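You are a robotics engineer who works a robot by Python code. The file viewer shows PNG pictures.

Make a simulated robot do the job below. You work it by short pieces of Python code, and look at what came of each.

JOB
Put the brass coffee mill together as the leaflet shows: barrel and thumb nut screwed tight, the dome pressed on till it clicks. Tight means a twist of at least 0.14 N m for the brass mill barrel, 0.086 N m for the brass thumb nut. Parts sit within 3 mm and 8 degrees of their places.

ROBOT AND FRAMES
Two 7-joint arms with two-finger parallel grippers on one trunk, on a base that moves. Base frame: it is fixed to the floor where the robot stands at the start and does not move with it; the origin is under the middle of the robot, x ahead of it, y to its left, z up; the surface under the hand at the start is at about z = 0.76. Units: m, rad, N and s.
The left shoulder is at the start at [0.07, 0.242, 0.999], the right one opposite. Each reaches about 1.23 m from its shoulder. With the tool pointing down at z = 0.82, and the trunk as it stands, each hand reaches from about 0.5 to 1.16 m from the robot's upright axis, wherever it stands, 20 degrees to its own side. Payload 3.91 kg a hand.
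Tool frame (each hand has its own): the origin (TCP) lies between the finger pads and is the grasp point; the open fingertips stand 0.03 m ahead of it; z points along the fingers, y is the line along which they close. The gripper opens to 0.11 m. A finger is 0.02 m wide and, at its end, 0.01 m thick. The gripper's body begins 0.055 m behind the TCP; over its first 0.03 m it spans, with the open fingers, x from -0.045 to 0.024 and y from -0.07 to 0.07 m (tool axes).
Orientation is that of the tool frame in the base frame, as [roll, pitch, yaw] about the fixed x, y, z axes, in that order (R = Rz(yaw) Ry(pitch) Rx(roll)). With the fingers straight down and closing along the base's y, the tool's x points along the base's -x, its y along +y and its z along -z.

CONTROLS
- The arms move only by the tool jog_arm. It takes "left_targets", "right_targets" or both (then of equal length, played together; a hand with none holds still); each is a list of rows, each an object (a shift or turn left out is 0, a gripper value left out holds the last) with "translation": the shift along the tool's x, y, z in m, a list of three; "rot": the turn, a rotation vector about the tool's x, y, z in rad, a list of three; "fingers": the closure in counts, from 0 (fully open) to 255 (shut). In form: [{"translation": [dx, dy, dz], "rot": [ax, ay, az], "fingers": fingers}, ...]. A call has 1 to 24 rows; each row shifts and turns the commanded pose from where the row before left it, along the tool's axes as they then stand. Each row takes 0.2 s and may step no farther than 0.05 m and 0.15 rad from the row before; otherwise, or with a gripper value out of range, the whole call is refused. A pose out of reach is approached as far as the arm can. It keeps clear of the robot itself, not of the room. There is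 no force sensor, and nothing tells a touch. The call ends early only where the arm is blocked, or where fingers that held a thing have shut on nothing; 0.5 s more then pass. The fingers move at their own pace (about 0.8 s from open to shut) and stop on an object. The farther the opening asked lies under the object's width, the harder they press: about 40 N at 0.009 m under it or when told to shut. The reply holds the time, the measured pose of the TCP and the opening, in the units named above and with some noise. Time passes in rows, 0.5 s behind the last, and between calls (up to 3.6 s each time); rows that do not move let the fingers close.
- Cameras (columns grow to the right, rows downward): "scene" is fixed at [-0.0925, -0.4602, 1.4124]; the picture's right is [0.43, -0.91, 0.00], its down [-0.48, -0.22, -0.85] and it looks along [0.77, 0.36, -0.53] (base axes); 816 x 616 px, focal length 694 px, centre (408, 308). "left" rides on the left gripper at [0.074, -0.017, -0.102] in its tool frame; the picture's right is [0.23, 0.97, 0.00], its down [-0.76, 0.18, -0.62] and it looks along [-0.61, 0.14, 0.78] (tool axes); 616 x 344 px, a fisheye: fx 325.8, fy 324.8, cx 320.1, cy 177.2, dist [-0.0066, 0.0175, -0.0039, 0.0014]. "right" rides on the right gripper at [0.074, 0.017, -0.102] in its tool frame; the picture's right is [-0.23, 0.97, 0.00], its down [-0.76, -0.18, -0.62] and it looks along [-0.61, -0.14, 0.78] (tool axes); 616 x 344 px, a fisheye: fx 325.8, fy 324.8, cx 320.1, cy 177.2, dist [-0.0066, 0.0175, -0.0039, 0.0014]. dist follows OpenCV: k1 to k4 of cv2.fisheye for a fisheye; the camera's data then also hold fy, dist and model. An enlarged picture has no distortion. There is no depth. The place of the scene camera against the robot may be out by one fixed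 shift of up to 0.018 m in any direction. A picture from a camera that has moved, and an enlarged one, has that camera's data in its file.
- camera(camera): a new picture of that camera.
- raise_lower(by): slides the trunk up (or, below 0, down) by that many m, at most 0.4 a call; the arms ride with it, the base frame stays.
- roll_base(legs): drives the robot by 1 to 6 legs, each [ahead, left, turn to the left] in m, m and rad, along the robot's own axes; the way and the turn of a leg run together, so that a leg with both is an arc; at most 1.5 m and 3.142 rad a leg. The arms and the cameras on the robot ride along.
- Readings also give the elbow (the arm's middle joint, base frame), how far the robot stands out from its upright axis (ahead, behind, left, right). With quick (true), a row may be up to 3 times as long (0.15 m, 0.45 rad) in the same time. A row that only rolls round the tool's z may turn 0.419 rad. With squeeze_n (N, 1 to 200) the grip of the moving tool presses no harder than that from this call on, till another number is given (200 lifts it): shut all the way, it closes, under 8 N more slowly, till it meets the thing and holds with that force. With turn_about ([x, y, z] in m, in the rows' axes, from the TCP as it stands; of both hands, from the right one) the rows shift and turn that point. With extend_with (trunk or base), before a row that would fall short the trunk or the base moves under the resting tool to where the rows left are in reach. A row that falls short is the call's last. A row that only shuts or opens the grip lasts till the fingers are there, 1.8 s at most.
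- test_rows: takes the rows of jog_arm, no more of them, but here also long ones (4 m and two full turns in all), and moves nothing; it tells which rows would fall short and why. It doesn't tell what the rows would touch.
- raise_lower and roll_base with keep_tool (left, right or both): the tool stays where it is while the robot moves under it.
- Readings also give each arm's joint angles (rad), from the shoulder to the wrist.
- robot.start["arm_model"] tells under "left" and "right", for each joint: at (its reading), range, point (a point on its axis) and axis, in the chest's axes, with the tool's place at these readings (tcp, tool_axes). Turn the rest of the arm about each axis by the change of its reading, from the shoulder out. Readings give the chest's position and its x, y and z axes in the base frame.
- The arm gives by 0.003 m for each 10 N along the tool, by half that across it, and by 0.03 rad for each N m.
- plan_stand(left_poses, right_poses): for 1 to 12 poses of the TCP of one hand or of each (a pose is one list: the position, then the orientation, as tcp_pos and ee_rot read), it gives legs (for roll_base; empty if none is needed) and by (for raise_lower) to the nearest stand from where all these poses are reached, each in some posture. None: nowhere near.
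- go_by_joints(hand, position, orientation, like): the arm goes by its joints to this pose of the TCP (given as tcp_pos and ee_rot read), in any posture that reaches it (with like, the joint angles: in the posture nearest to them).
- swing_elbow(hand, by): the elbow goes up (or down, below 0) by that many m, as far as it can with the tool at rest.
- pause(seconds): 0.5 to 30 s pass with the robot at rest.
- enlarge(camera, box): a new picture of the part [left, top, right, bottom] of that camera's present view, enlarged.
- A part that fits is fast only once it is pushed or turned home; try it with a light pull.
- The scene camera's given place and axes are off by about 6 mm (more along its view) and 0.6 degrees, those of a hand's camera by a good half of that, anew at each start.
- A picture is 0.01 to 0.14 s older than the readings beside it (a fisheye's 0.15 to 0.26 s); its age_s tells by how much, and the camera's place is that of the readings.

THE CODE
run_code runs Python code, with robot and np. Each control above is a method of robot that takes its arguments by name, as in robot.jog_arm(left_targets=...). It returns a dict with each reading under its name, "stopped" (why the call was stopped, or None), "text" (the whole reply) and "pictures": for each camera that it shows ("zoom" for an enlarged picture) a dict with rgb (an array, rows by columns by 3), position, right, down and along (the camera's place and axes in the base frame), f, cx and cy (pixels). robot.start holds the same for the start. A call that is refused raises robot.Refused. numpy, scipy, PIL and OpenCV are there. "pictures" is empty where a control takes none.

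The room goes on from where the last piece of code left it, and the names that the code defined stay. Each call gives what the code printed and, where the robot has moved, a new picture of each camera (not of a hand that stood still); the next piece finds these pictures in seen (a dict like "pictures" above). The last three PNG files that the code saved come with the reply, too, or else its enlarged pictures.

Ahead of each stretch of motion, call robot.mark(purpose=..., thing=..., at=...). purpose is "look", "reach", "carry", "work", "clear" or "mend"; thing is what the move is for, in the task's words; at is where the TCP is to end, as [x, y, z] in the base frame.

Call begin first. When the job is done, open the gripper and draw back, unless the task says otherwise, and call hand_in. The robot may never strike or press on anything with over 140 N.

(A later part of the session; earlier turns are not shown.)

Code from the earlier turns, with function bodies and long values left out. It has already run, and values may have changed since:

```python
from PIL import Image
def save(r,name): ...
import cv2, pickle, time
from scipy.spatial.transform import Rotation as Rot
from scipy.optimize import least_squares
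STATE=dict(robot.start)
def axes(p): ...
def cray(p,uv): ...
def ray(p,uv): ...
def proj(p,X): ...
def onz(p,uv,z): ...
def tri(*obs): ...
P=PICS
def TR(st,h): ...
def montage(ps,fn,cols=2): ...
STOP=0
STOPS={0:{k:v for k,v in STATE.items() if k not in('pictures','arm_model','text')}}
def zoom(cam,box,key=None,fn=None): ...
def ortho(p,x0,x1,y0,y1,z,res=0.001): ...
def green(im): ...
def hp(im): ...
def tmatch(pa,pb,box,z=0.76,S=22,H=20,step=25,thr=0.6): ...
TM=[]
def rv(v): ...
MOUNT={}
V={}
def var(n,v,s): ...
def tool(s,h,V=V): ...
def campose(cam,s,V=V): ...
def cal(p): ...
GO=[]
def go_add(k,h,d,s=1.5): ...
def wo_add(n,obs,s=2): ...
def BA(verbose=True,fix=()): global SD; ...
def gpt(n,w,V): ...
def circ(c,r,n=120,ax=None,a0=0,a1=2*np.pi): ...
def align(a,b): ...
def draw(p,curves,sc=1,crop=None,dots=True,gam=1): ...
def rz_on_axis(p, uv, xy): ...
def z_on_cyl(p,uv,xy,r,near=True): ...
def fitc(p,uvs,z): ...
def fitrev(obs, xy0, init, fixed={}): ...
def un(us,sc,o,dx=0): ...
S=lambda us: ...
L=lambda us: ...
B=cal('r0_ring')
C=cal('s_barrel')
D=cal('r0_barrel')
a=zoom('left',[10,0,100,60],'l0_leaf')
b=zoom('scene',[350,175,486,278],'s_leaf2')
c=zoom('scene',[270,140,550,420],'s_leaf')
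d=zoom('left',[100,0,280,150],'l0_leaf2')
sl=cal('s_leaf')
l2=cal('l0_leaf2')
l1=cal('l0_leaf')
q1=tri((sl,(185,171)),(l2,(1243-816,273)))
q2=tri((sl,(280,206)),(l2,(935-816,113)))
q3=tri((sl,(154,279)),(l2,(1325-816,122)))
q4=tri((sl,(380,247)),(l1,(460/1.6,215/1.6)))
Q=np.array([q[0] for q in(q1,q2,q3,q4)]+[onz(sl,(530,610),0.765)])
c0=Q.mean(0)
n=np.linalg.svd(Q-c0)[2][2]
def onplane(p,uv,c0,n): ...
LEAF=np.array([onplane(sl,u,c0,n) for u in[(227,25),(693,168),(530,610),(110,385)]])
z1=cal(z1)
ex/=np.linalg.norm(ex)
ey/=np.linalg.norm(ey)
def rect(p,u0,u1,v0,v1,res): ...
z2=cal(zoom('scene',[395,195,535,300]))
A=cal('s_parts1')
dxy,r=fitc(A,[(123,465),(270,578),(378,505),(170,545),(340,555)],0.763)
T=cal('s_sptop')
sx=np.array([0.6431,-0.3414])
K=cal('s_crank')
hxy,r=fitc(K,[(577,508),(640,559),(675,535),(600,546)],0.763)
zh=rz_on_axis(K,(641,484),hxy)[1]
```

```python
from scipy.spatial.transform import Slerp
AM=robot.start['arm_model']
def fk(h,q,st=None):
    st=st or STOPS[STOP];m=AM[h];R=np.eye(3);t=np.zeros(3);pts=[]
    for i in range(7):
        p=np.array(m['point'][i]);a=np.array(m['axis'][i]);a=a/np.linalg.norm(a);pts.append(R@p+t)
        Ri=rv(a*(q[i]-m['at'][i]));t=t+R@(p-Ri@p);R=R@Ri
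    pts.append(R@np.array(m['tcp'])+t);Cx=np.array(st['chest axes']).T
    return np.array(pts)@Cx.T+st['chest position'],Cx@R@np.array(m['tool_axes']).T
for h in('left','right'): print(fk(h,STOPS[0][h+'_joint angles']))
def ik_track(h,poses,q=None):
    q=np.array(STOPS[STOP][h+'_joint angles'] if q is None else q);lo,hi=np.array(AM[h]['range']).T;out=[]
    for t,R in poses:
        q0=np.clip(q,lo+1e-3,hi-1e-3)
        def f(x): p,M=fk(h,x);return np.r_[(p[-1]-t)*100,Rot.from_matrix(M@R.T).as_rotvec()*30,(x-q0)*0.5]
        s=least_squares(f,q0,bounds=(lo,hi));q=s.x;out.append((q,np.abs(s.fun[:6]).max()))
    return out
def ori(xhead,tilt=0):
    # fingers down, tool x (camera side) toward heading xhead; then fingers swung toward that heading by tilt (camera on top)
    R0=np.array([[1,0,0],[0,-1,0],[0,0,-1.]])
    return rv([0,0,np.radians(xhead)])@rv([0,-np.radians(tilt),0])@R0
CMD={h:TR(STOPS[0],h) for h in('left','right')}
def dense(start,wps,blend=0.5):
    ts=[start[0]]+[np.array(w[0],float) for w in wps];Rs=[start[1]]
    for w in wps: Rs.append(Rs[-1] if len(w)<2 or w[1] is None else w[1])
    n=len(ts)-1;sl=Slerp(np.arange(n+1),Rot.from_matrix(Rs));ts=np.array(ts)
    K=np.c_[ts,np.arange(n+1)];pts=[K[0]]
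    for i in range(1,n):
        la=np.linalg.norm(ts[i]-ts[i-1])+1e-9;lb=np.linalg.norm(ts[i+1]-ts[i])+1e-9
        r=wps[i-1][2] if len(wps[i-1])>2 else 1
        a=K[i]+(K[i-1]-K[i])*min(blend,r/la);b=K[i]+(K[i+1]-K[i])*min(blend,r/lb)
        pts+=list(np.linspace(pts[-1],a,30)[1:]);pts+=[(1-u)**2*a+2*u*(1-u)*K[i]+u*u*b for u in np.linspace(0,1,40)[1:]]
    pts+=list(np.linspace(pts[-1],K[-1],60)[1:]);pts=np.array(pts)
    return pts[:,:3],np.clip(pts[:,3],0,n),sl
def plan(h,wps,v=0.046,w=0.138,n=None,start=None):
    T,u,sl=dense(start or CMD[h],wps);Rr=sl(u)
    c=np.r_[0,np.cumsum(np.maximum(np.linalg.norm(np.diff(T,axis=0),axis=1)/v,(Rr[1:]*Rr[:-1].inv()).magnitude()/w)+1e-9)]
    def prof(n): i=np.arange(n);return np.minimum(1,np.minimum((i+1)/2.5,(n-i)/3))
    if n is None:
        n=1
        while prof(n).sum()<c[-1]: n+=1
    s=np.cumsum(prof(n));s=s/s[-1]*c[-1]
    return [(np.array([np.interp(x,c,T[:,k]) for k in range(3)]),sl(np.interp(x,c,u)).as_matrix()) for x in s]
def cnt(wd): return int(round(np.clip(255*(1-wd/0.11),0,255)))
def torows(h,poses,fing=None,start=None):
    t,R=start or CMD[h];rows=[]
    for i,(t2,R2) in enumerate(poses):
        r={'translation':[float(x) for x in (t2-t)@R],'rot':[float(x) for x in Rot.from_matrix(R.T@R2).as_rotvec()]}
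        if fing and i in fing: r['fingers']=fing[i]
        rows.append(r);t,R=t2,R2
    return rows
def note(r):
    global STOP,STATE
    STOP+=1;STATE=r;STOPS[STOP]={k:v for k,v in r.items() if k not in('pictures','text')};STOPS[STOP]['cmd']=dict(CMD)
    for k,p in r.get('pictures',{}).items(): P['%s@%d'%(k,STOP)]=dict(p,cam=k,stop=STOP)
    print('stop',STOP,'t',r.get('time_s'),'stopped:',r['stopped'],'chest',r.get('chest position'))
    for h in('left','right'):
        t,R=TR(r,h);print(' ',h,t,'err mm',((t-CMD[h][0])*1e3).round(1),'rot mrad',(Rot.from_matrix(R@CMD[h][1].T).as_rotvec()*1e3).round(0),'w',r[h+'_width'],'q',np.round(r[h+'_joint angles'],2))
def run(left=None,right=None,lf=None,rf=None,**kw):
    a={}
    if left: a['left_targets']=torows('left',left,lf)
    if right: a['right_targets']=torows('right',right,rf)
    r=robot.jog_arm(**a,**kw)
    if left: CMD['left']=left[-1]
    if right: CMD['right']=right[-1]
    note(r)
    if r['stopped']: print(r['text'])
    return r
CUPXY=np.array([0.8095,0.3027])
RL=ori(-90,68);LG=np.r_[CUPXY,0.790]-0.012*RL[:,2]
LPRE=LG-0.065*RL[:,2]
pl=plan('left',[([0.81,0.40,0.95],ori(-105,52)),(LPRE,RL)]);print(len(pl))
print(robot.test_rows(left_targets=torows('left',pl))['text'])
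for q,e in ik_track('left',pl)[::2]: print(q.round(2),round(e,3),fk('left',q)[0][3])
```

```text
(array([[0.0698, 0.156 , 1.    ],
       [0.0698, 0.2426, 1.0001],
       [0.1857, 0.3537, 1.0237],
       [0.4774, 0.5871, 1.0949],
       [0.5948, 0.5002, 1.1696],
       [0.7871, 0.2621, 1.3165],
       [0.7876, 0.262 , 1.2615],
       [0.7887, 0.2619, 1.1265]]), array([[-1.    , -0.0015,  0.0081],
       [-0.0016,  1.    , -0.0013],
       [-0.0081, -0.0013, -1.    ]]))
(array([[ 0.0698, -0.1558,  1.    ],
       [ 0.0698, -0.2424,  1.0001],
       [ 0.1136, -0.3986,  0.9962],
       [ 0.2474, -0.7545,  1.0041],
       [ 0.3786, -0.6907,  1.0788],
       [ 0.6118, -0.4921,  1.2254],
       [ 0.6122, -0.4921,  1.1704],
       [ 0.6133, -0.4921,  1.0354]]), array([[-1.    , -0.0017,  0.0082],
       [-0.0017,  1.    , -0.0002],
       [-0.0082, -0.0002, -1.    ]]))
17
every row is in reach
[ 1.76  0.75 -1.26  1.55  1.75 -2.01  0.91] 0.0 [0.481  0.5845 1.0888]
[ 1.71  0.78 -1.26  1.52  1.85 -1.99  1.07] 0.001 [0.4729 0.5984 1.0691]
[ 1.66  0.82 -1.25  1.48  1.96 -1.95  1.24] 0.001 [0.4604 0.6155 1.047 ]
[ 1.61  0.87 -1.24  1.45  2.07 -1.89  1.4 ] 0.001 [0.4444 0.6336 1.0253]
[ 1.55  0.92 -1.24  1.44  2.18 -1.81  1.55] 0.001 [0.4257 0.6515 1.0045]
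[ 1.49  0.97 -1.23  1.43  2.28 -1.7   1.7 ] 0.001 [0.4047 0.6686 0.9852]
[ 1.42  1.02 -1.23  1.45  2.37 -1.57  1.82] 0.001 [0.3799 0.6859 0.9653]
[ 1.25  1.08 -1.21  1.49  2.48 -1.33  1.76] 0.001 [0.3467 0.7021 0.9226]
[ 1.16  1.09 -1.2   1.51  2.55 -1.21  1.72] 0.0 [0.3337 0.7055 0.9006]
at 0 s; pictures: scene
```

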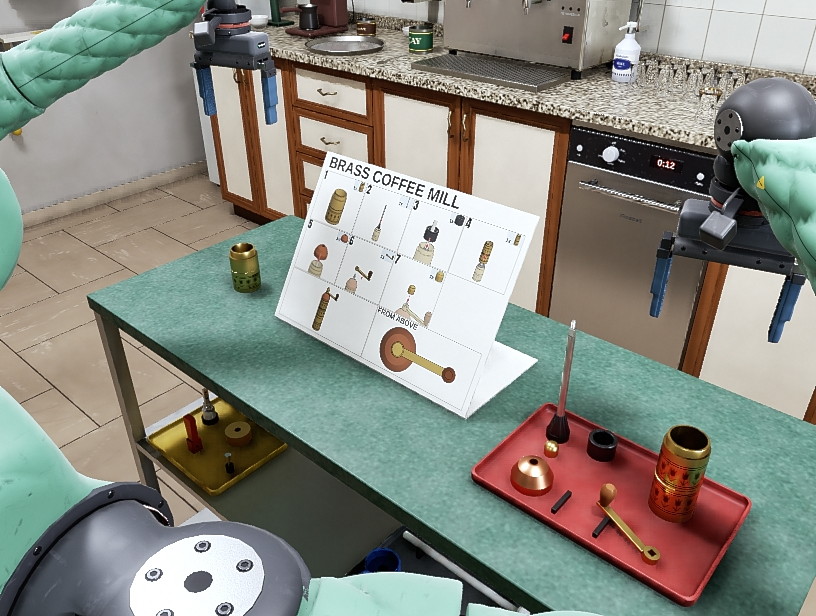

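```python
SPXY=np.array([0.6432,-0.3415])
R1=ori(215)
seq=[(np.r_[SPXY,0.995],R1),(np.r_[SPXY,0.94],R1),(np.r_[SPXY,1.03],R1),([0.58,-0.22,1.04],R1),([0.68,0.22,1.04],R1),(np.r_[CUPXY,1.04],R1),(np.r_[CUPXY,0.975],R1),(np.r_[CUPXY,1.11],R1),(np.r_[CUPXY,1.03],ori(5,55)),(np.r_[CUPXY,0.86],ori(5,55))]
q=None;st=CMD['right'];sc=cal('start_scene')
for w_ in seq:
    ps=plan('right',[w_],start=st);q,e=ik_track('right',ps,q)[-1];st=ps[-1];pts=fk('right',q)[0]
    print(st[0],q.round(2),round(e,3),'elbow',pts[3],proj(sc,pts[[3,5]]).round(0).ravel())
ps=[(np.array(a,float),b) for a,b in seq[:8]]
print(robot.test_rows(right_targets=torows('right',ps))['text'])
```

```text
[ 0.6432 -0.3415  0.995 ] [ 1.45  1.07 -1.05  2.04 -1.43  1.97 -2.77] 0.0 elbow [ 0.3583 -0.7011  0.9847] [988. 592. 601. 134.]
[ 0.6432 -0.3415  0.94  ] [ 1.38  1.1  -1.08  2.07 -1.49  1.9  -2.79] 0.0 elbow [ 0.3448 -0.7083  0.9658] [993. 628. 594. 183.]
[ 0.6432 -0.3415  1.03  ] [ 1.52  1.05 -1.05  2.01 -1.38  2.01 -2.76] 0.001 elbow [ 0.3654 -0.6967  1.0027] [989. 565. 606. 101.]
[ 0.58 -0.22  1.04] [ 1.57  0.91 -1.07  2.15 -1.28  1.99 -2.44] 0.0 elbow [ 0.4293 -0.6477  1.0181] [904. 468. 474.  92.]
[0.68 0.22 1.04] [ 1.68  0.08 -1.27  1.54 -1.46  1.88 -2.26] 0.0 elbow [ 0.6071 -0.2493  1.0719] [500. 229. 198.  41.]
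[0.8095 0.3027 1.04  ] [ 1.73 -0.15 -1.32  1.01 -1.55  1.85 -2.58] 0.001 elbow [ 0.591  -0.1267  1.0941] [398. 198. 211.  23.]
[0.8095 0.3027 0.975 ] [ 1.66 -0.13 -1.36  1.07 -1.59  1.79 -2.55] 0.0 elbow [ 0.5987 -0.1383  1.0569] [410. 226. 217.  66.]
[0.8095 0.3027 1.11  ] [ 1.81 -0.18 -1.29  0.91 -1.52  1.9  -2.62] 0.0 elbow [ 0.5775 -0.1092  1.1355] [379. 166. 204. -27.]
[0.8095 0.3027 1.03  ] [ 2.73 -0.4  -2.57  1.76 -2.78  0.22 -3.  ] 9.094 elbow [ 0.2921 -0.0125  1.4377] [  37. -164.  181.  131.]
[0.8095 0.3027 0.86  ] [ 2.48 -0.4  -2.57  1.79 -2.77  0.48 -3.  ] 11.722 elbow [ 0.3963 -0.0125  1.3666] [167. -53. 204. 232.]
right hand would fall short: row 5, 6, 7, 8 (row 5: the arm would meet the other arm; short by 0.027 m and 0.0 rad; the last pose is in reach with the trunk moved by 0.3 m; with extend_with the robot looks for a place from which the rows are in reach)
at 0 s; pictures: scene
```

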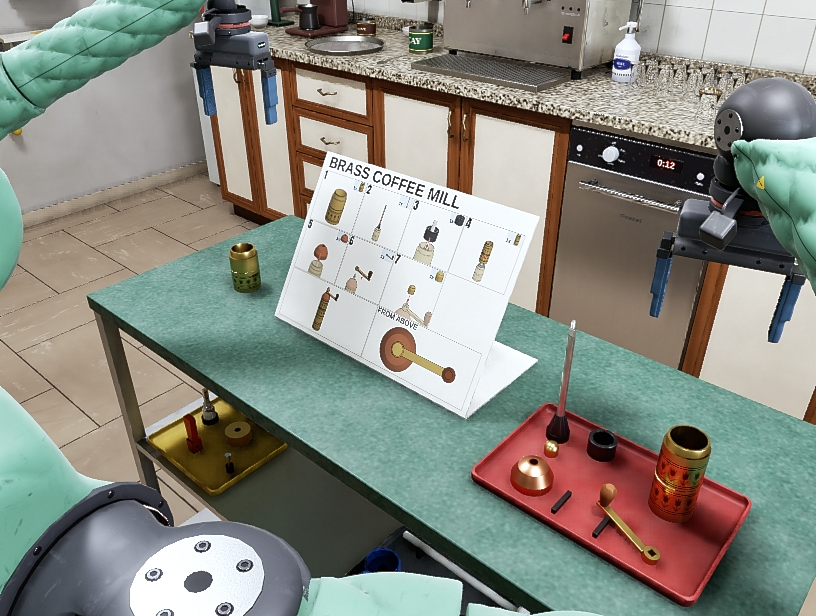

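```python
LG=np.r_[CUPXY,0.791]-0.012*RL[:,2]; LPRE=LG-0.075*RL[:,2]
pl=plan('left',[([0.81,0.41,0.95],ori(-105,52)),(LPRE,RL),(LG,RL)]);print(len(pl))
print(robot.test_rows(left_targets=torows('left',pl))['text'])
robot.mark(purpose='reach',thing='brass coffee mill base cup',at=[float(x) for x in LG])
r=run(left=pl)
print(r['text'])
t,R=TR(r,'left');p=r['pictures'].get('left')
if p: print((p['position']-t)@R,MOUNT['left'][0],Rot.from_matrix(R.T@axes(p)@MOUNT['left'][1].T).as_rotvec())
```

```text
18
every row is in reach
stop 1 t 4.8 stopped: None chest [0.0072, 0.0001, 0.9975]
  left [0.8071 0.3164 0.7958] err mm [-2.4  2.6  0.3] rot mrad [ 2. -3. -0.] w 0.11 q [ 1.18  1.07 -1.26  1.59  2.54 -1.1   1.73]
  right [ 0.6217 -0.4926  1.0272] err mm [-1.4  1.4 -0.1] rot mrad [-0.  2. -2.] w 0.1103 q [ 1.48  1.3  -1.01  1.97 -1.4   2.01 -2.44]
time_s: 4.8
left_tcp_pos: [0.8071, 0.3164, 0.7958]
left_ee_rot: [-3.133, -1.185, -1.579]
left_width: 0.11
left_joint angles: [1.176, 1.066, -1.257, 1.59, 2.536, -1.098, 1.73]
left_elbow: [0.3426, 0.7003, 0.8957]
right_tcp_pos: [0.6217, -0.4926, 1.0272]
right_ee_rot: [-3.141, -0.002, -3.14]
right_width: 0.1103
right_joint angles: [1.48, 1.297, -1.009, 1.969, -1.403, 2.011, -2.44]
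right_elbow: [0.2465, -0.7554, 1.0022]
left joints allow a turn about the tool's z of: [5.061, -1.396]
trunk travel left (down, up): [-0.444, 0.496]
robot x, y, heading: [-0.0007, -0.0022, 0.0]
stands out: [0.877, 0.27, 0.786, 0.845]
chest position: [0.0072, 0.0001, 0.9975]
chest axes: [[1.0, -0.0001, -0.0079], [0.0001, 1.0, 0.0004], [0.0079, -0.0004, 1.0]]
at 5 s; pictures: scene, left
```

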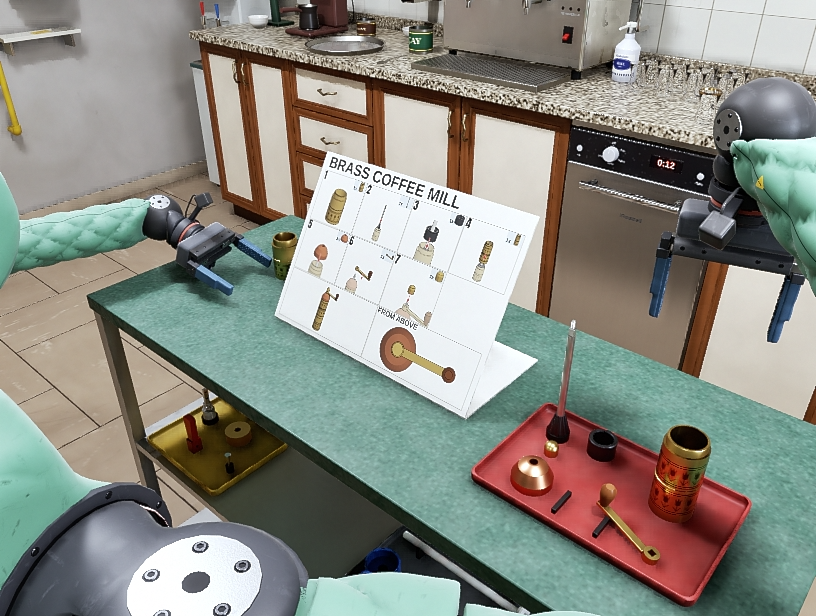

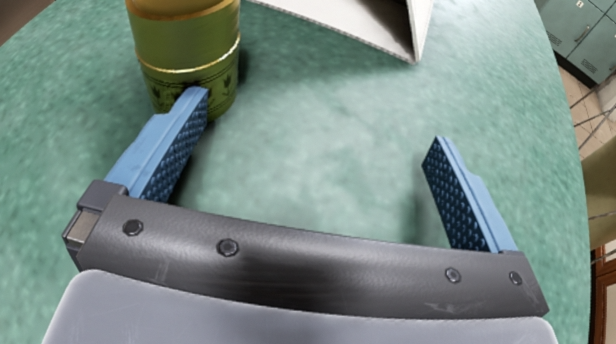

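```python
def snap(cam,key=None):
    p=dict(robot.camera(camera=cam)['pictures'][cam],cam=cam,stop=STOP);P[key or '%s@%d'%(cam,STOP)]=p;return p
p=snap('left');t,R=TR(STATE,'left');print((p['position']-t)@R,MOUNT['left'][0],Rot.from_matrix(R.T@axes(p)@MOUNT['left'][1].T).as_rotvec())
p=snap('right');t,R=TR(STATE,'right');print((p['position']-t)@R,MOUNT['right'][0],Rot.from_matrix(R.T@axes(p)@MOUNT['right'][1].T).as_rotvec())
zoom('scene',[170,195,306,298],'s1_cup','a.png')
a=zoom('left',[80,0,290,130],'l1_cup');b=zoom('left',[40,0,400,30],'l1_wide');montage([a,b],'b.png')
zoom('scene',[460,310,770,610],'s1_tray','c.png')
```

```text
[ 0.0732 -0.0191 -0.1028] [ 0.0724 -0.0171 -0.1023] [-0.0022 -0.0003  0.0005]
[ 0.0745  0.0178 -0.103 ] [ 0.0752  0.0169 -0.1006] [ 0.0003  0.0004 -0.0029]
at 5 s; pictures: a.png, b.png, c.png
```

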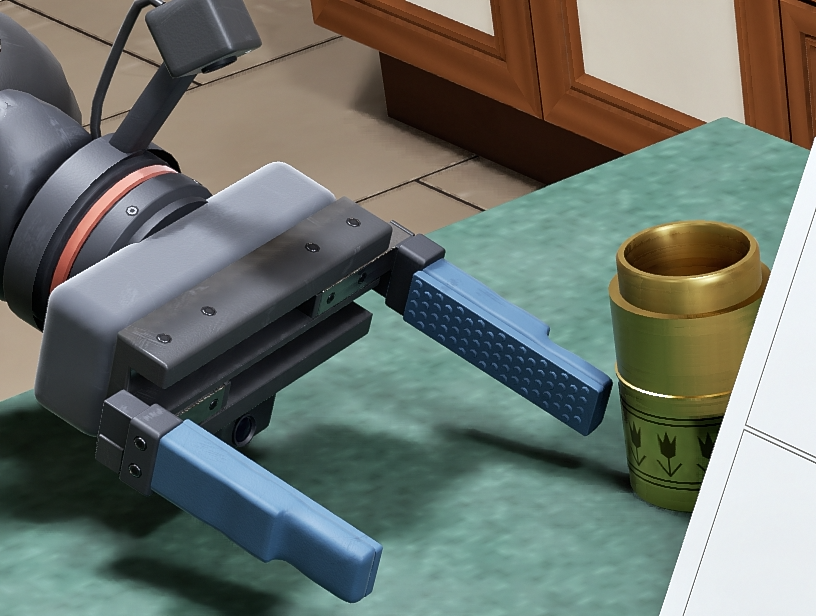

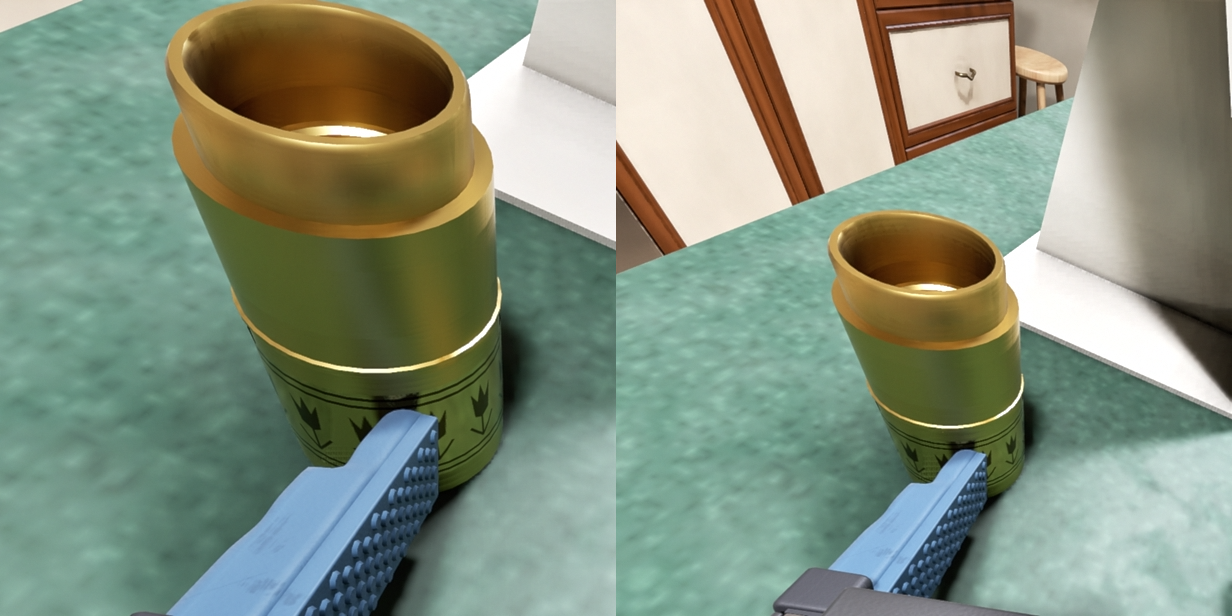

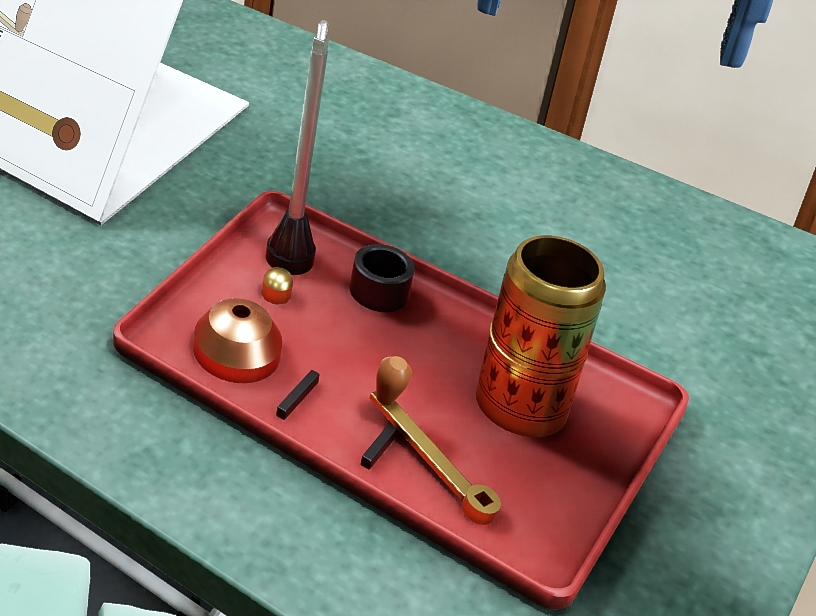

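```python
print(P['right@1']['position'],P['start_right']['position'],Rot.from_matrix(axes(P['right@1'])@axes(P['start_right']).T).as_rotvec())
P['left@0']=P['start_left'];P['right@0']=P['start_right']
def nomM(sg):
    al=np.array([-0.6062,-sg*0.1422,0.7825]);al/=np.linalg.norm(al);ri=np.cross(al,[0,0,1]);ri/=np.linalg.norm(ri);return np.c_[ri,np.cross(al,ri),al]
print(nomM(1),MOUNT['right'][1])
TRr=TR
for h,sg in(('left',-1),('right',1)):
    new=np.array([0.074,sg*0.0173,-0.102]);V['m'+h][:3]+=MOUNT[h][0]-new;MOUNT[h]=(new,nomM(sg))
def fromcam(p):
    h=p['cam'];R=axes(p)@MOUNT[h][1].T;return np.array(p['position'])-R@MOUNT[h][0],R
for s in(0,1):
    for h in('left','right'): STOPS[s][h+'_cp']=fromcam(P['%s@%d'%(h,s)]);print(s,h,STOPS[s][h+'_cp'][0],STOPS[s][h+'_tcp_pos'],Rot.from_matrix(STOPS[s][h+'_cp'][1]).as_euler('xyz'))
def TR(st,h): return st.get(h+'_cp') or TRr(st,h)
# what the rows should have given from the noise-free start
t0,R0=TRr(STOPS[0],'left');t1,R1_=TR(STOPS[0],'left');tc,Rc=CMD['left'];print('expected',t1+R1_@R0.T@(tc-t0),Rot.from_matrix(R1_@R0.T@Rc@TR(STOPS[1],'left')[1].T).as_rotvec())
go_add('s1_cup','left',{'s+1':(163,339),'s+2':(208,311),'s-2':(312,247),'s-1':(353,222),'c+-':(606,381),'c--':(584,435)})
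zoom('left',[230,40,430,240],'l1_T1');zoom('left',[0,10,140,200],'l1_T2');zoom('left',[410,0,590,200],'l1_T3')
def addtm(a,b,box,**k):
    m=tmatch(cal(a),cal(b),box,S=8,**k)
    if m: print(a,b,len(m),np.mean([x[2] for x in m]).round(2),np.mean([x[3] for x in m],0),np.std([x[3] for x in m],0));TM.append((a,b,np.array([x[0] for x in m]),np.array([x[1] for x in m])))
for k in('l1_T1','l1_T2','l1_T3','l1_wide'): addtm('sT1',k,(0.55,1.1,0.05,0.55))
NS=[.0004]*3+[.001]*3
BA()
c1=cal('l1_cup');c2=cal('s1_cup')
fitrev({'in':[(c1,[(183,50),(454,85),(345,138),(270,4),(250,117),(420,122)]),(c2,[(626,258),(753,246),(690,276),(690,226)])],'sh':[(c1,[(173,140),(360,238),(493,165),(250,213),(450,218)]),(c2,[(610,292),(690,319)])]},(0.868,0.248),{'in':(.0198,.842),'sh':(.026,.83)})
```

```text
[ 0.5474 -0.4749  1.1303] [ 0.5478 -0.4773  1.1279] [-0.0004  0.0024  0.0009]
[[-0.2284 -0.7618 -0.6062]
 [ 0.9736 -0.1787 -0.1422]
 [ 0.     -0.6227  0.7825]] [[-0.2315 -0.7611 -0.6059]
 [ 0.9728 -0.1821 -0.143 ]
 [-0.0015 -0.6225  0.7826]]
0 left [0.8002 0.2597 1.1189] [0.7986, 0.2596, 1.1186] [ 3.1403 -0.0006 -3.1412]
0 right [ 0.6218 -0.4945  1.0259] [0.6231, -0.494, 1.0273] [ 3.1407  0.0002 -3.1412]
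1 left [0.8089 0.3175 0.7953] [0.8071, 0.3164, 0.7958] [-3.1323 -1.1842 -1.5807]
1 right [ 0.6212 -0.4921  1.0281] [0.6217, -0.4926, 1.0272] [ 3.1411 -0.0022 -3.1403]
expected [0.8113 0.3135 0.7957] [-0.0038  0.0031  0.0012]
sT1 l1_T2 1 0.93 [0.0013 0.0017 0.    ] [0. 0. 0.]
sT1 l1_T3 27 0.96 [0.0002 0.0018 0.    ] [0.0001 0.0001 0.    ]
sT1 l1_wide 1 0.91 [0.0014 0.0016 0.    ] [0. 0. 0.]
tm [0.39 0.58 0.74 0.24 0.23 0.26 1.24 0.28 1.32]
grip [0.2 0.5 0.3 0.  0.4 0.9 0.  0.2 0.5 0.4 0.4 0.1 0.9 0.4 0.6 0.8 0.2 0.7 0.1 0.3 0.4 0.2 0.9 1.  0.8 1.2 1.1 1.4 0.2 2.3 2.  1.  0.6 5.9 1.5]
world [0.4 0.3 0.2 0.4 1.4 2.4]
extra []
scene [-0.0098 -0.007  -0.0045  0.0054 -0.0086  0.002 ] [0.0008 0.0007 0.0007 0.0004 0.0004 0.0007]
mleft [ 0.0017 -0.0011 -0.0012 -0.001  -0.0082  0.006 ] [0.0003 0.0002 0.0005 0.0009 0.0009 0.0009]
mright [-0.0041  0.0031  0.0048 -0.0021 -0.0015 -0.0068] [0.0003 0.0002 0.0005 0.001  0.0011 0.0012]
zt [0.759] [0.0005]
pad [0.0097 0.0008 0.0299] [0.0001 0.0002 0.0004]
('w', 'sptop0') [ 0.6423 -0.3417  0.9505] [0.0005 0.0005 0.0006]
('w', 'knob0') [ 0.5297 -0.4298  0.8083] [0.0005 0.0005 0.0007]
('w', 'lfc') [ 0.8057 -0.266   0.7639] [0.0021 0.0009 0.0018]
('n', 0, 'left') [-0.0007  0.0002 -0.0003  0.001  -0.0006 -0.0006] [0.0004 0.0004 0.0003 0.0009 0.0008 0.0008]
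('n', 0, 'right') [ 0.0001  0.0001  0.0012 -0.0001 -0.0001 -0.0002] [0.0004 0.0004 0.0004 0.0009 0.0009 0.0009]
s+1 [ 0.023   0.0461 -0.0641] [0.0003 0.0003 0.0005]
s+2 [ 0.0232  0.0252 -0.0642] [0.0003 0.0002 0.0005]
s-2 [ 0.0236 -0.0251 -0.0644] [0.0003 0.0002 0.0005]
s-1 [ 0.0237 -0.0457 -0.0644] [0.0003 0.0002 0.0005]
('n', 1, 'left') [ 0.0006 -0.0003 -0.0005 -0.0005 -0.      0.0008] [0.0004 0.0004 0.0003 0.0008 0.0008 0.0008]
xy [0.8847 0.2586] rms 1.7066189169808519
   in [0.0198 0.8407]
   sh [0.0263 0.829 ]
at 5 s; pictures: 060_zoom.png, 061_zoom.png, 062_zoom.png
```

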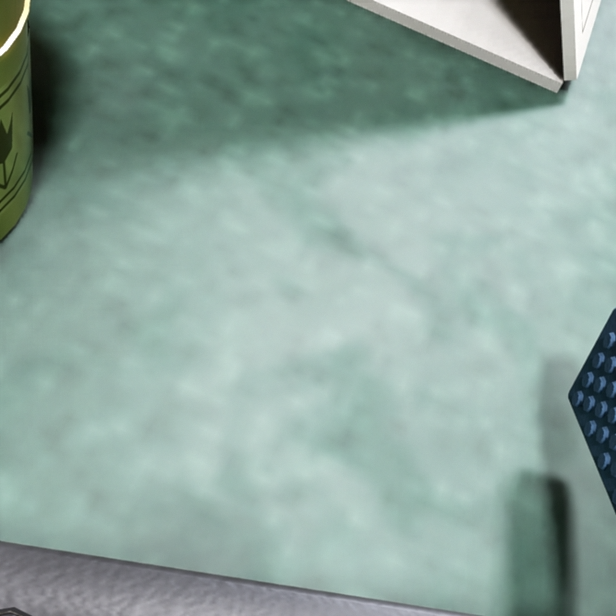

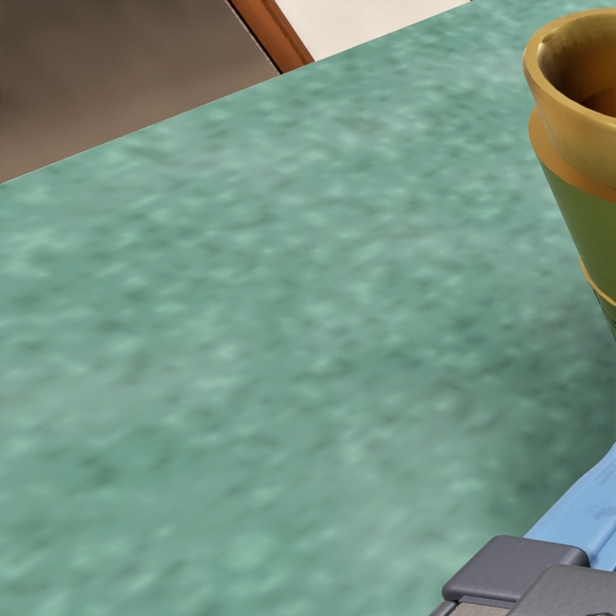

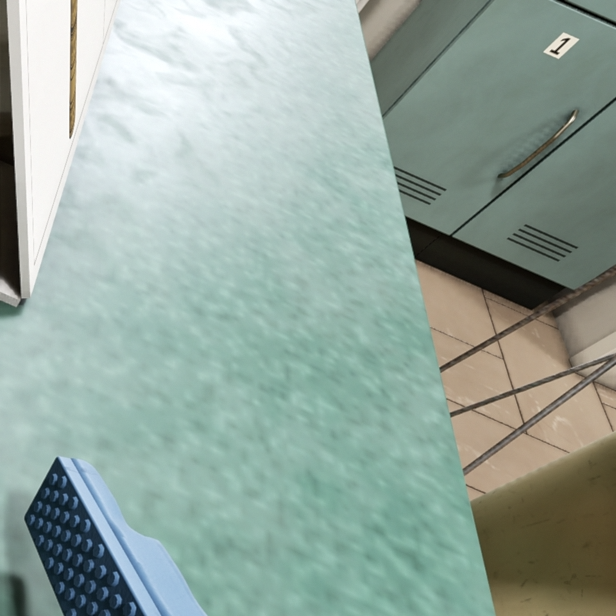

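```python
def note(r):
    global STOP,STATE
    STOP+=1;STATE=r;S=STOPS[STOP]={k:v for k,v in r.items() if k not in('pictures','text')};S['cmd']=dict(CMD)
    print('stop',STOP,'t',r.get('time_s'),'stopped:',r['stopped'],'chest',r.get('chest position'),r.get('chest axes')[2])
    for h in('left','right'):
        S[h+'_cp']=fromcam(snap(h))
        t,R=TR(S,h);print(' ',h,t,'err mm',((t-CMD[h][0])*1e3).round(1),'rot mrad',(Rot.from_matrix(R@CMD[h][1].T).as_rotvec()*1e3).round(0),'w',r[h+'_width'],'q',np.round(r[h+'_joint angles'],2),'elbow',np.round(r[h+'_elbow'],2))
def now(h): return TR(STOPS[STOP],h)
def sync(*hs):
    for h in hs: CMD[h]=now(h)
def mark(p,t,at): robot.mark(purpose=p,thing=t,at=[float(x) for x in at])
GO[:]=[g for g in GO if not(g[0]=='s1_cup' and g[2]=='c+-')]
sync('left','right')
LG=np.array([0.8847,0.2586,0.791])-0.012*RL[:,2]
pl=plan('left',[([0.825,0.342,0.801],RL),([0.8847,0.342,0.801],RL),(LG,RL)],v=0.03);print(len(pl))
mark('reach','brass coffee mill base cup',LG)
r=run(left=pl)
```

```text
7
stop 2 t 6.7 stopped: None chest [0.0085, 0.0, 0.9991] [0.0086, -0.0008, 1.0]
  left [0.8851 0.2671 0.7955] err mm [ 0.4 -2.6  0. ] rot mrad [-2.  5. -3.] w 0.11 q [ 1.22  0.89 -1.27  1.41  2.5  -1.12  1.75] elbow [0.42 0.64 0.89]
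  right [ 0.6212 -0.4925  1.0278] err mm [-0.  -0.5 -0.3] rot mrad [0. 0. 0.] w 0.1103 q [ 1.48  1.3  -1.01  1.97 -1.4   2.01 -2.44] elbow [ 0.25 -0.75  1.  ]
at 7 s; pictures: scene, left
```

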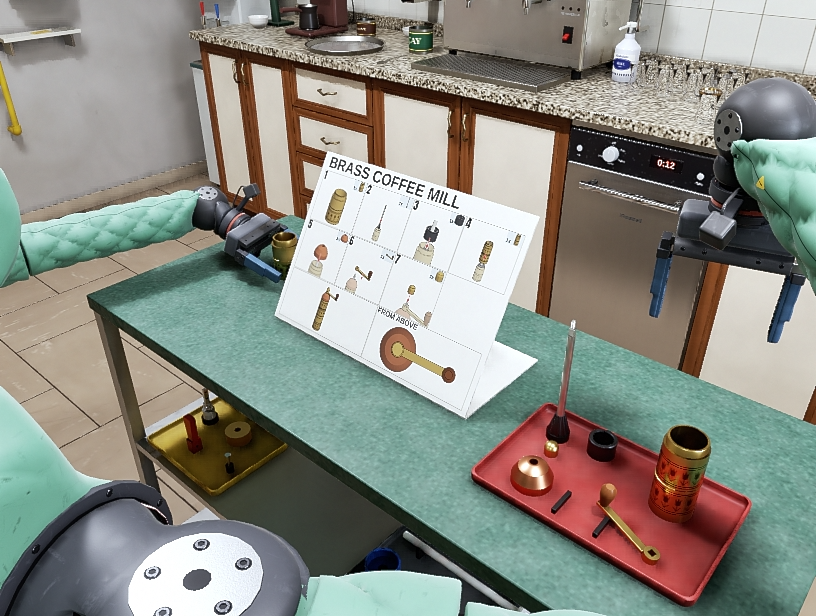

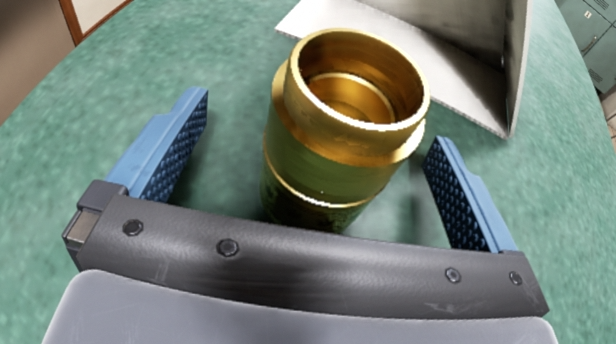

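```python
from scipy.ndimage import map_coordinates
def edges(p,X,rng=5,thr=4,pol=0):
    # X: ordered 3D points on a curve; returns edge pixels found along the normals
    im=cv2.GaussianBlur(p['rgb'].astype(np.float32),(0,0),0.8);u=proj(p,X);tg=np.gradient(u,axis=0);nn=np.c_[tg[:,1],-tg[:,0]];nn/=np.linalg.norm(nn,axis=1)[:,None]+1e-9
    s=np.arange(-rng,rng+.01,0.25);out=[]
    for a,b in zip(u,nn):
        q=a+s[:,None]*b
        if q.min()<1 or q[:,0].max()>im.shape[1]-2 or q[:,1].max()>im.shape[0]-2: continue
        v=np.array([map_coordinates(im[...,c],[q[:,1],q[:,0]],order=1) for c in range(3)]);v=cv2.GaussianBlur(v,(9,1),2);g=np.gradient(v,0.25,axis=1)
        m=np.linalg.norm(g,axis=0) if pol==0 else pol*g.sum(0)/1.7
        i=m.argmax()
        if m[i]>thr and 1<i<len(s)-2: out.append(q[i])
    return np.array(out)
zoom('left',[240,10,450,220],'l2_cup');c=cal('l2_cup');xy=np.array([0.8847,0.2586])
e=edges(c,circ(np.r_[xy,0.8407],0.0198,60),8)
print(fitc(c,e,0.8407))
Image.fromarray(draw(c,[circ(np.r_[xy,0.8407],0.0198),circ(np.r_[xy,0.829],0.026),circ(np.r_[xy,0.8202],0.0166),circ(np.r_[xy,0.808],0.0166)],1.5)).save('a.png')
```

```text
(array([0.8844, 0.2588]), np.float64(0.020008026158046283))
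at 7 s; pictures: a.png
```

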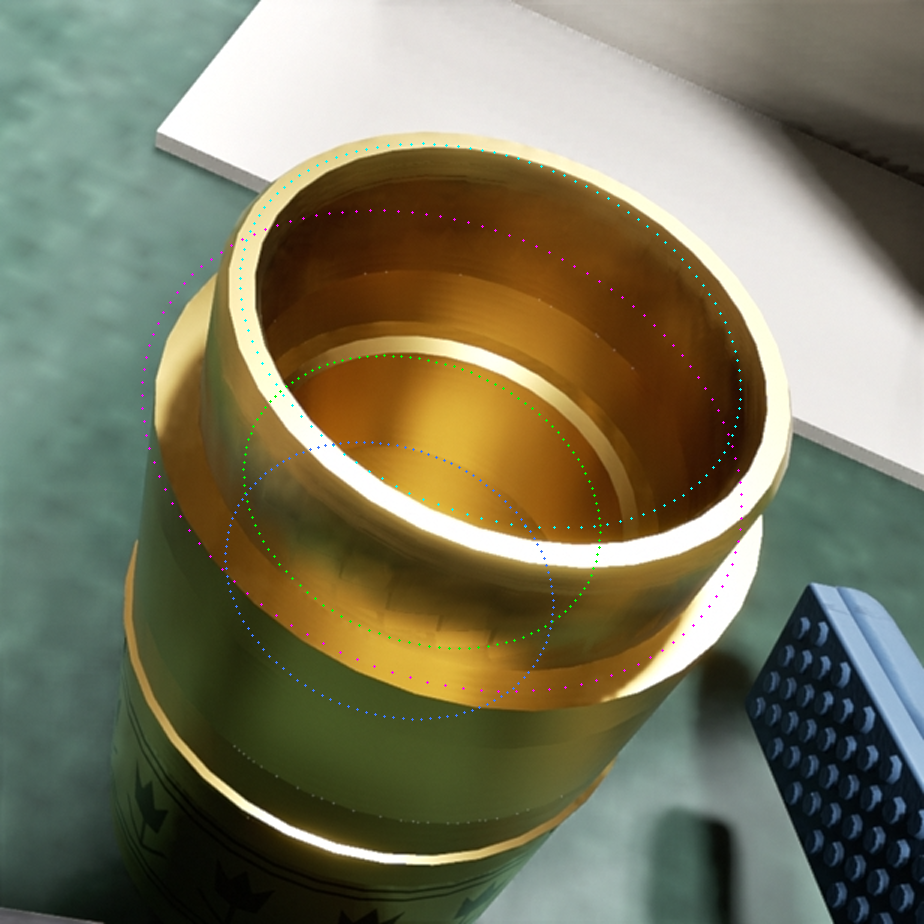

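```python
sync('left');t,R=CMD['left'];t1=t+[-0.0015,0.001,0]
mark('reach','brass coffee mill base cup',t1)
r=run(left=[(t1,R),(t1,R)],lf={0:cnt(0.07),1:255})
print(r['text'])
a=zoom('left',[240,10,450,220],'l3_cup','a.png')
```

```text
stop 3 t 8.1 stopped: None chest [0.0085, 0.0, 0.9991] [0.0086, -0.0008, 1.0]
  left [0.8834 0.2678 0.7958] err mm [-0.2 -0.3  0.3] rot mrad [-4. -1.  1.] w 0.0512 q [ 1.22  0.9  -1.26  1.41  2.5  -1.12  1.75] elbow [0.42 0.64 0.88]
  right [ 0.6214 -0.4925  1.0278] err mm [ 0.2 -0.4 -0.3] rot mrad [0. 0. 0.] w 0.1103 q [ 1.48  1.3  -1.01  1.97 -1.4   2.01 -2.44] elbow [ 0.25 -0.76  1.  ]
time_s: 8.1
left_tcp_pos: [0.8835, 0.2679, 0.7949]
left_ee_rot: [3.127, -1.192, -1.562]
left_width: 0.0512
left_joint angles: [1.218, 0.897, -1.262, 1.408, 2.505, -1.124, 1.749]
left_elbow: [0.4182, 0.643, 0.8849]
right_tcp_pos: [0.6219, -0.493, 1.0268]
right_ee_rot: [3.14, -0.002, -3.138]
right_width: 0.1103
right_joint angles: [1.478, 1.299, -1.009, 1.97, -1.403, 2.009, -2.44]
right_elbow: [0.2469, -0.7579, 1.0045]
left joints allow a turn about the tool's z of: [5.061, -1.396]
trunk travel left (down, up): [-0.444, 0.496]
robot x, y, heading: [-0.0007, -0.0022, 0.0]
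stands out: [0.941, 0.27, 0.732, 0.846]
chest position: [0.0085, 0.0, 0.9991]
chest axes: [[1.0, 0.0, -0.0086], [0.0, 1.0, 0.0008], [0.0086, -0.0008, 1.0]]
at 8 s; pictures: scene, left, a.png
```

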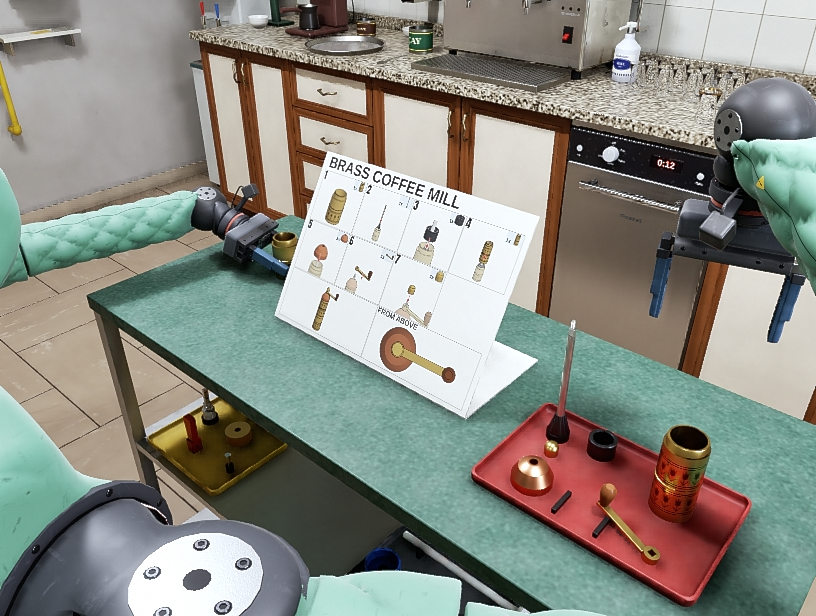

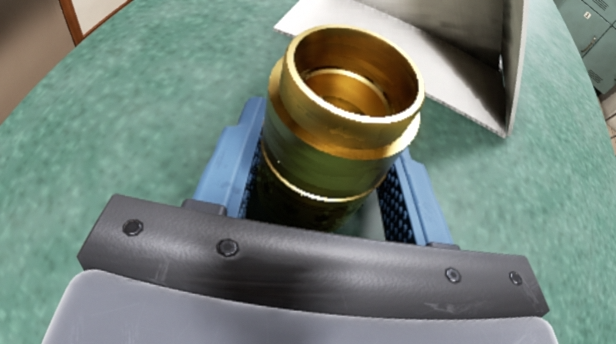

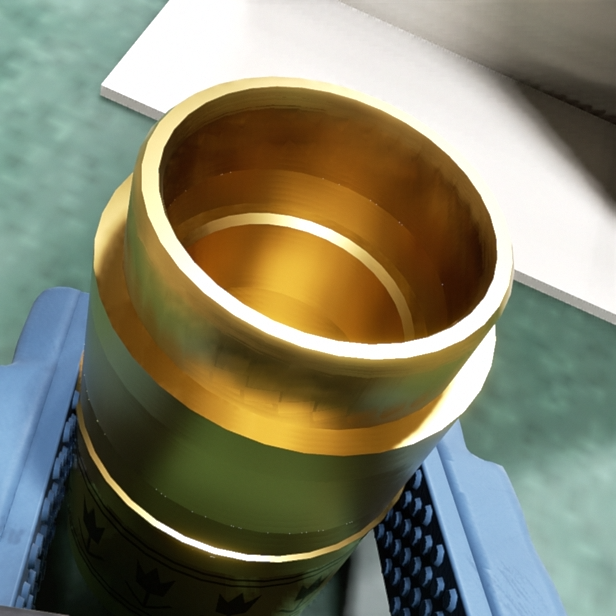

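```python
sync('left');t,R=CMD['left'];L3=(t,R);t1=t+[-0.096,0.052,-0.0005]
mark('carry','brass coffee mill base cup',t1)
pl=plan('left',[(t+[0,0,0.014],R,0.015),(t1+[0,0,0.014],R,0.015),(t1,R)],v=0.022);print(len(pl))
r=run(left=pl)
print(Rot.from_matrix(now('left')[1]@L3[1].T).as_rotvec())
a=zoom('left',[240,10,450,220],'l4_cup');b=zoom('scene',[160,200,296,303],'s4_cup');montage([a,b],'a.png')
```

```text
8
stop 4 t 10.3 stopped: None chest [0.008, 0.0004, 0.9974] [0.0081, -0.0002, 1.0]
  left [0.7888 0.3209 0.796 ] err mm [1.3 1.1 0.7] rot mrad [0. 2. 1.] w 0.0512 q [ 1.15  1.1  -1.24  1.64  2.54 -1.09  1.74] elbow [0.33 0.71 0.9 ]
  right [ 0.6214 -0.4917  1.0281] err mm [ 0.2  0.3 -0. ] rot mrad [-0.  0.  0.] w 0.1103 q [ 1.48  1.3  -1.01  1.97 -1.4   2.01 -2.44] elbow [ 0.25 -0.75  1.  ]
[0.0004 0.0015 0.0015]
at 10 s; pictures: scene, left, a.png
```

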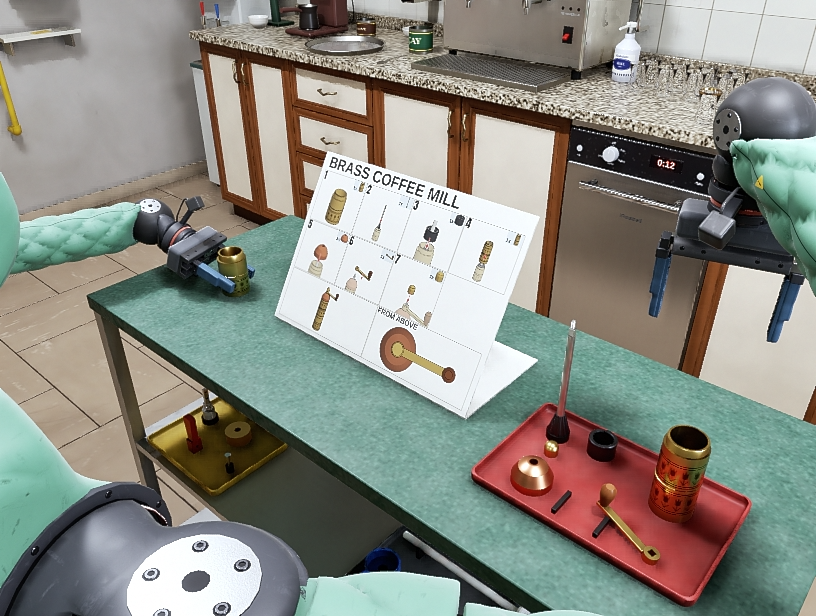

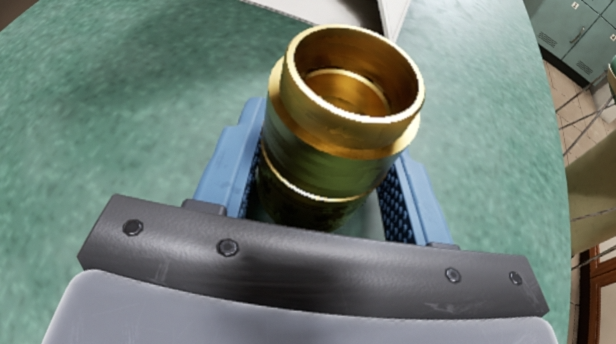

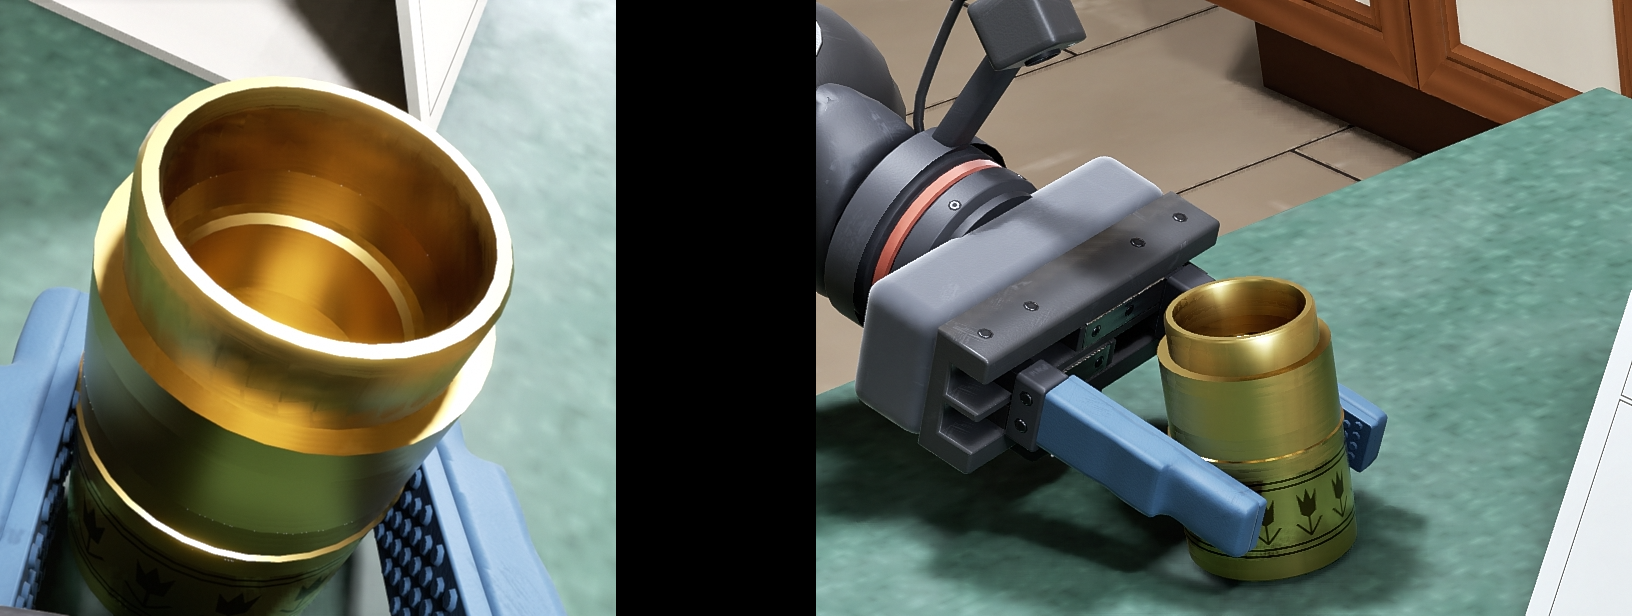

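```python
go_add('s4_cup','left',{'s+1':(984-816,333),'s+2':(1031-816,306),'s-2':(1137-816,243),'s-1':(1180-816,217)})
zoom('left',[420,0,590,200],'l4_T3');zoom('left',[40,10,250,200],'l4_T2')
for k in('l4_T2','l4_T3'): addtm('s4_cup',k,(0.55,1.1,0.05,0.55));addtm('sT1',k,(0.55,1.1,0.05,0.55))
sync('right');SPXY=np.array([0.6425,-0.3417]);R1=ori(195);t1=np.r_[SPXY,0.997]
mark('reach','spindle with cone burr',t1)
r=run(right=plan('right',[(np.r_[SPXY,1.02],R1),(t1,R1)],v=0.04),rf={0:cnt(0.04)})
```

```text
s4_cup l4_T2 3 0.96 [0.0023 0.0006 0.    ] [0. 0. 0.]
sT1 l4_T2 2 0.97 [0.0021 0.0003 0.    ] [0.     0.0001 0.    ]
sT1 l4_T3 22 0.96 [0.0029 0.001  0.    ] [0.0002 0.0002 0.    ]
stop 5 t 12.6 stopped: None chest [0.0087, 0.0002, 0.9996] [0.0086, 0.0005, 1.0]
  left [0.7888 0.3214 0.7959] err mm [1.4 1.6 0.5] rot mrad [-0.  1.  1.] w 0.0512 q [ 1.15  1.1  -1.24  1.64  2.54 -1.09  1.74] elbow [0.33 0.71 0.9 ]
  right [ 0.642  -0.3444  0.9964] err mm [-0.5 -2.7 -0.6] rot mrad [-3. -8.  0.] w 0.0403 q [ 1.64  1.12 -1.25  2.05 -1.37  1.88 -2.43] elbow [ 0.34 -0.72  1.03]
at 13 s; pictures: scene, right, 079_zoom.png, 080_zoom.png
```

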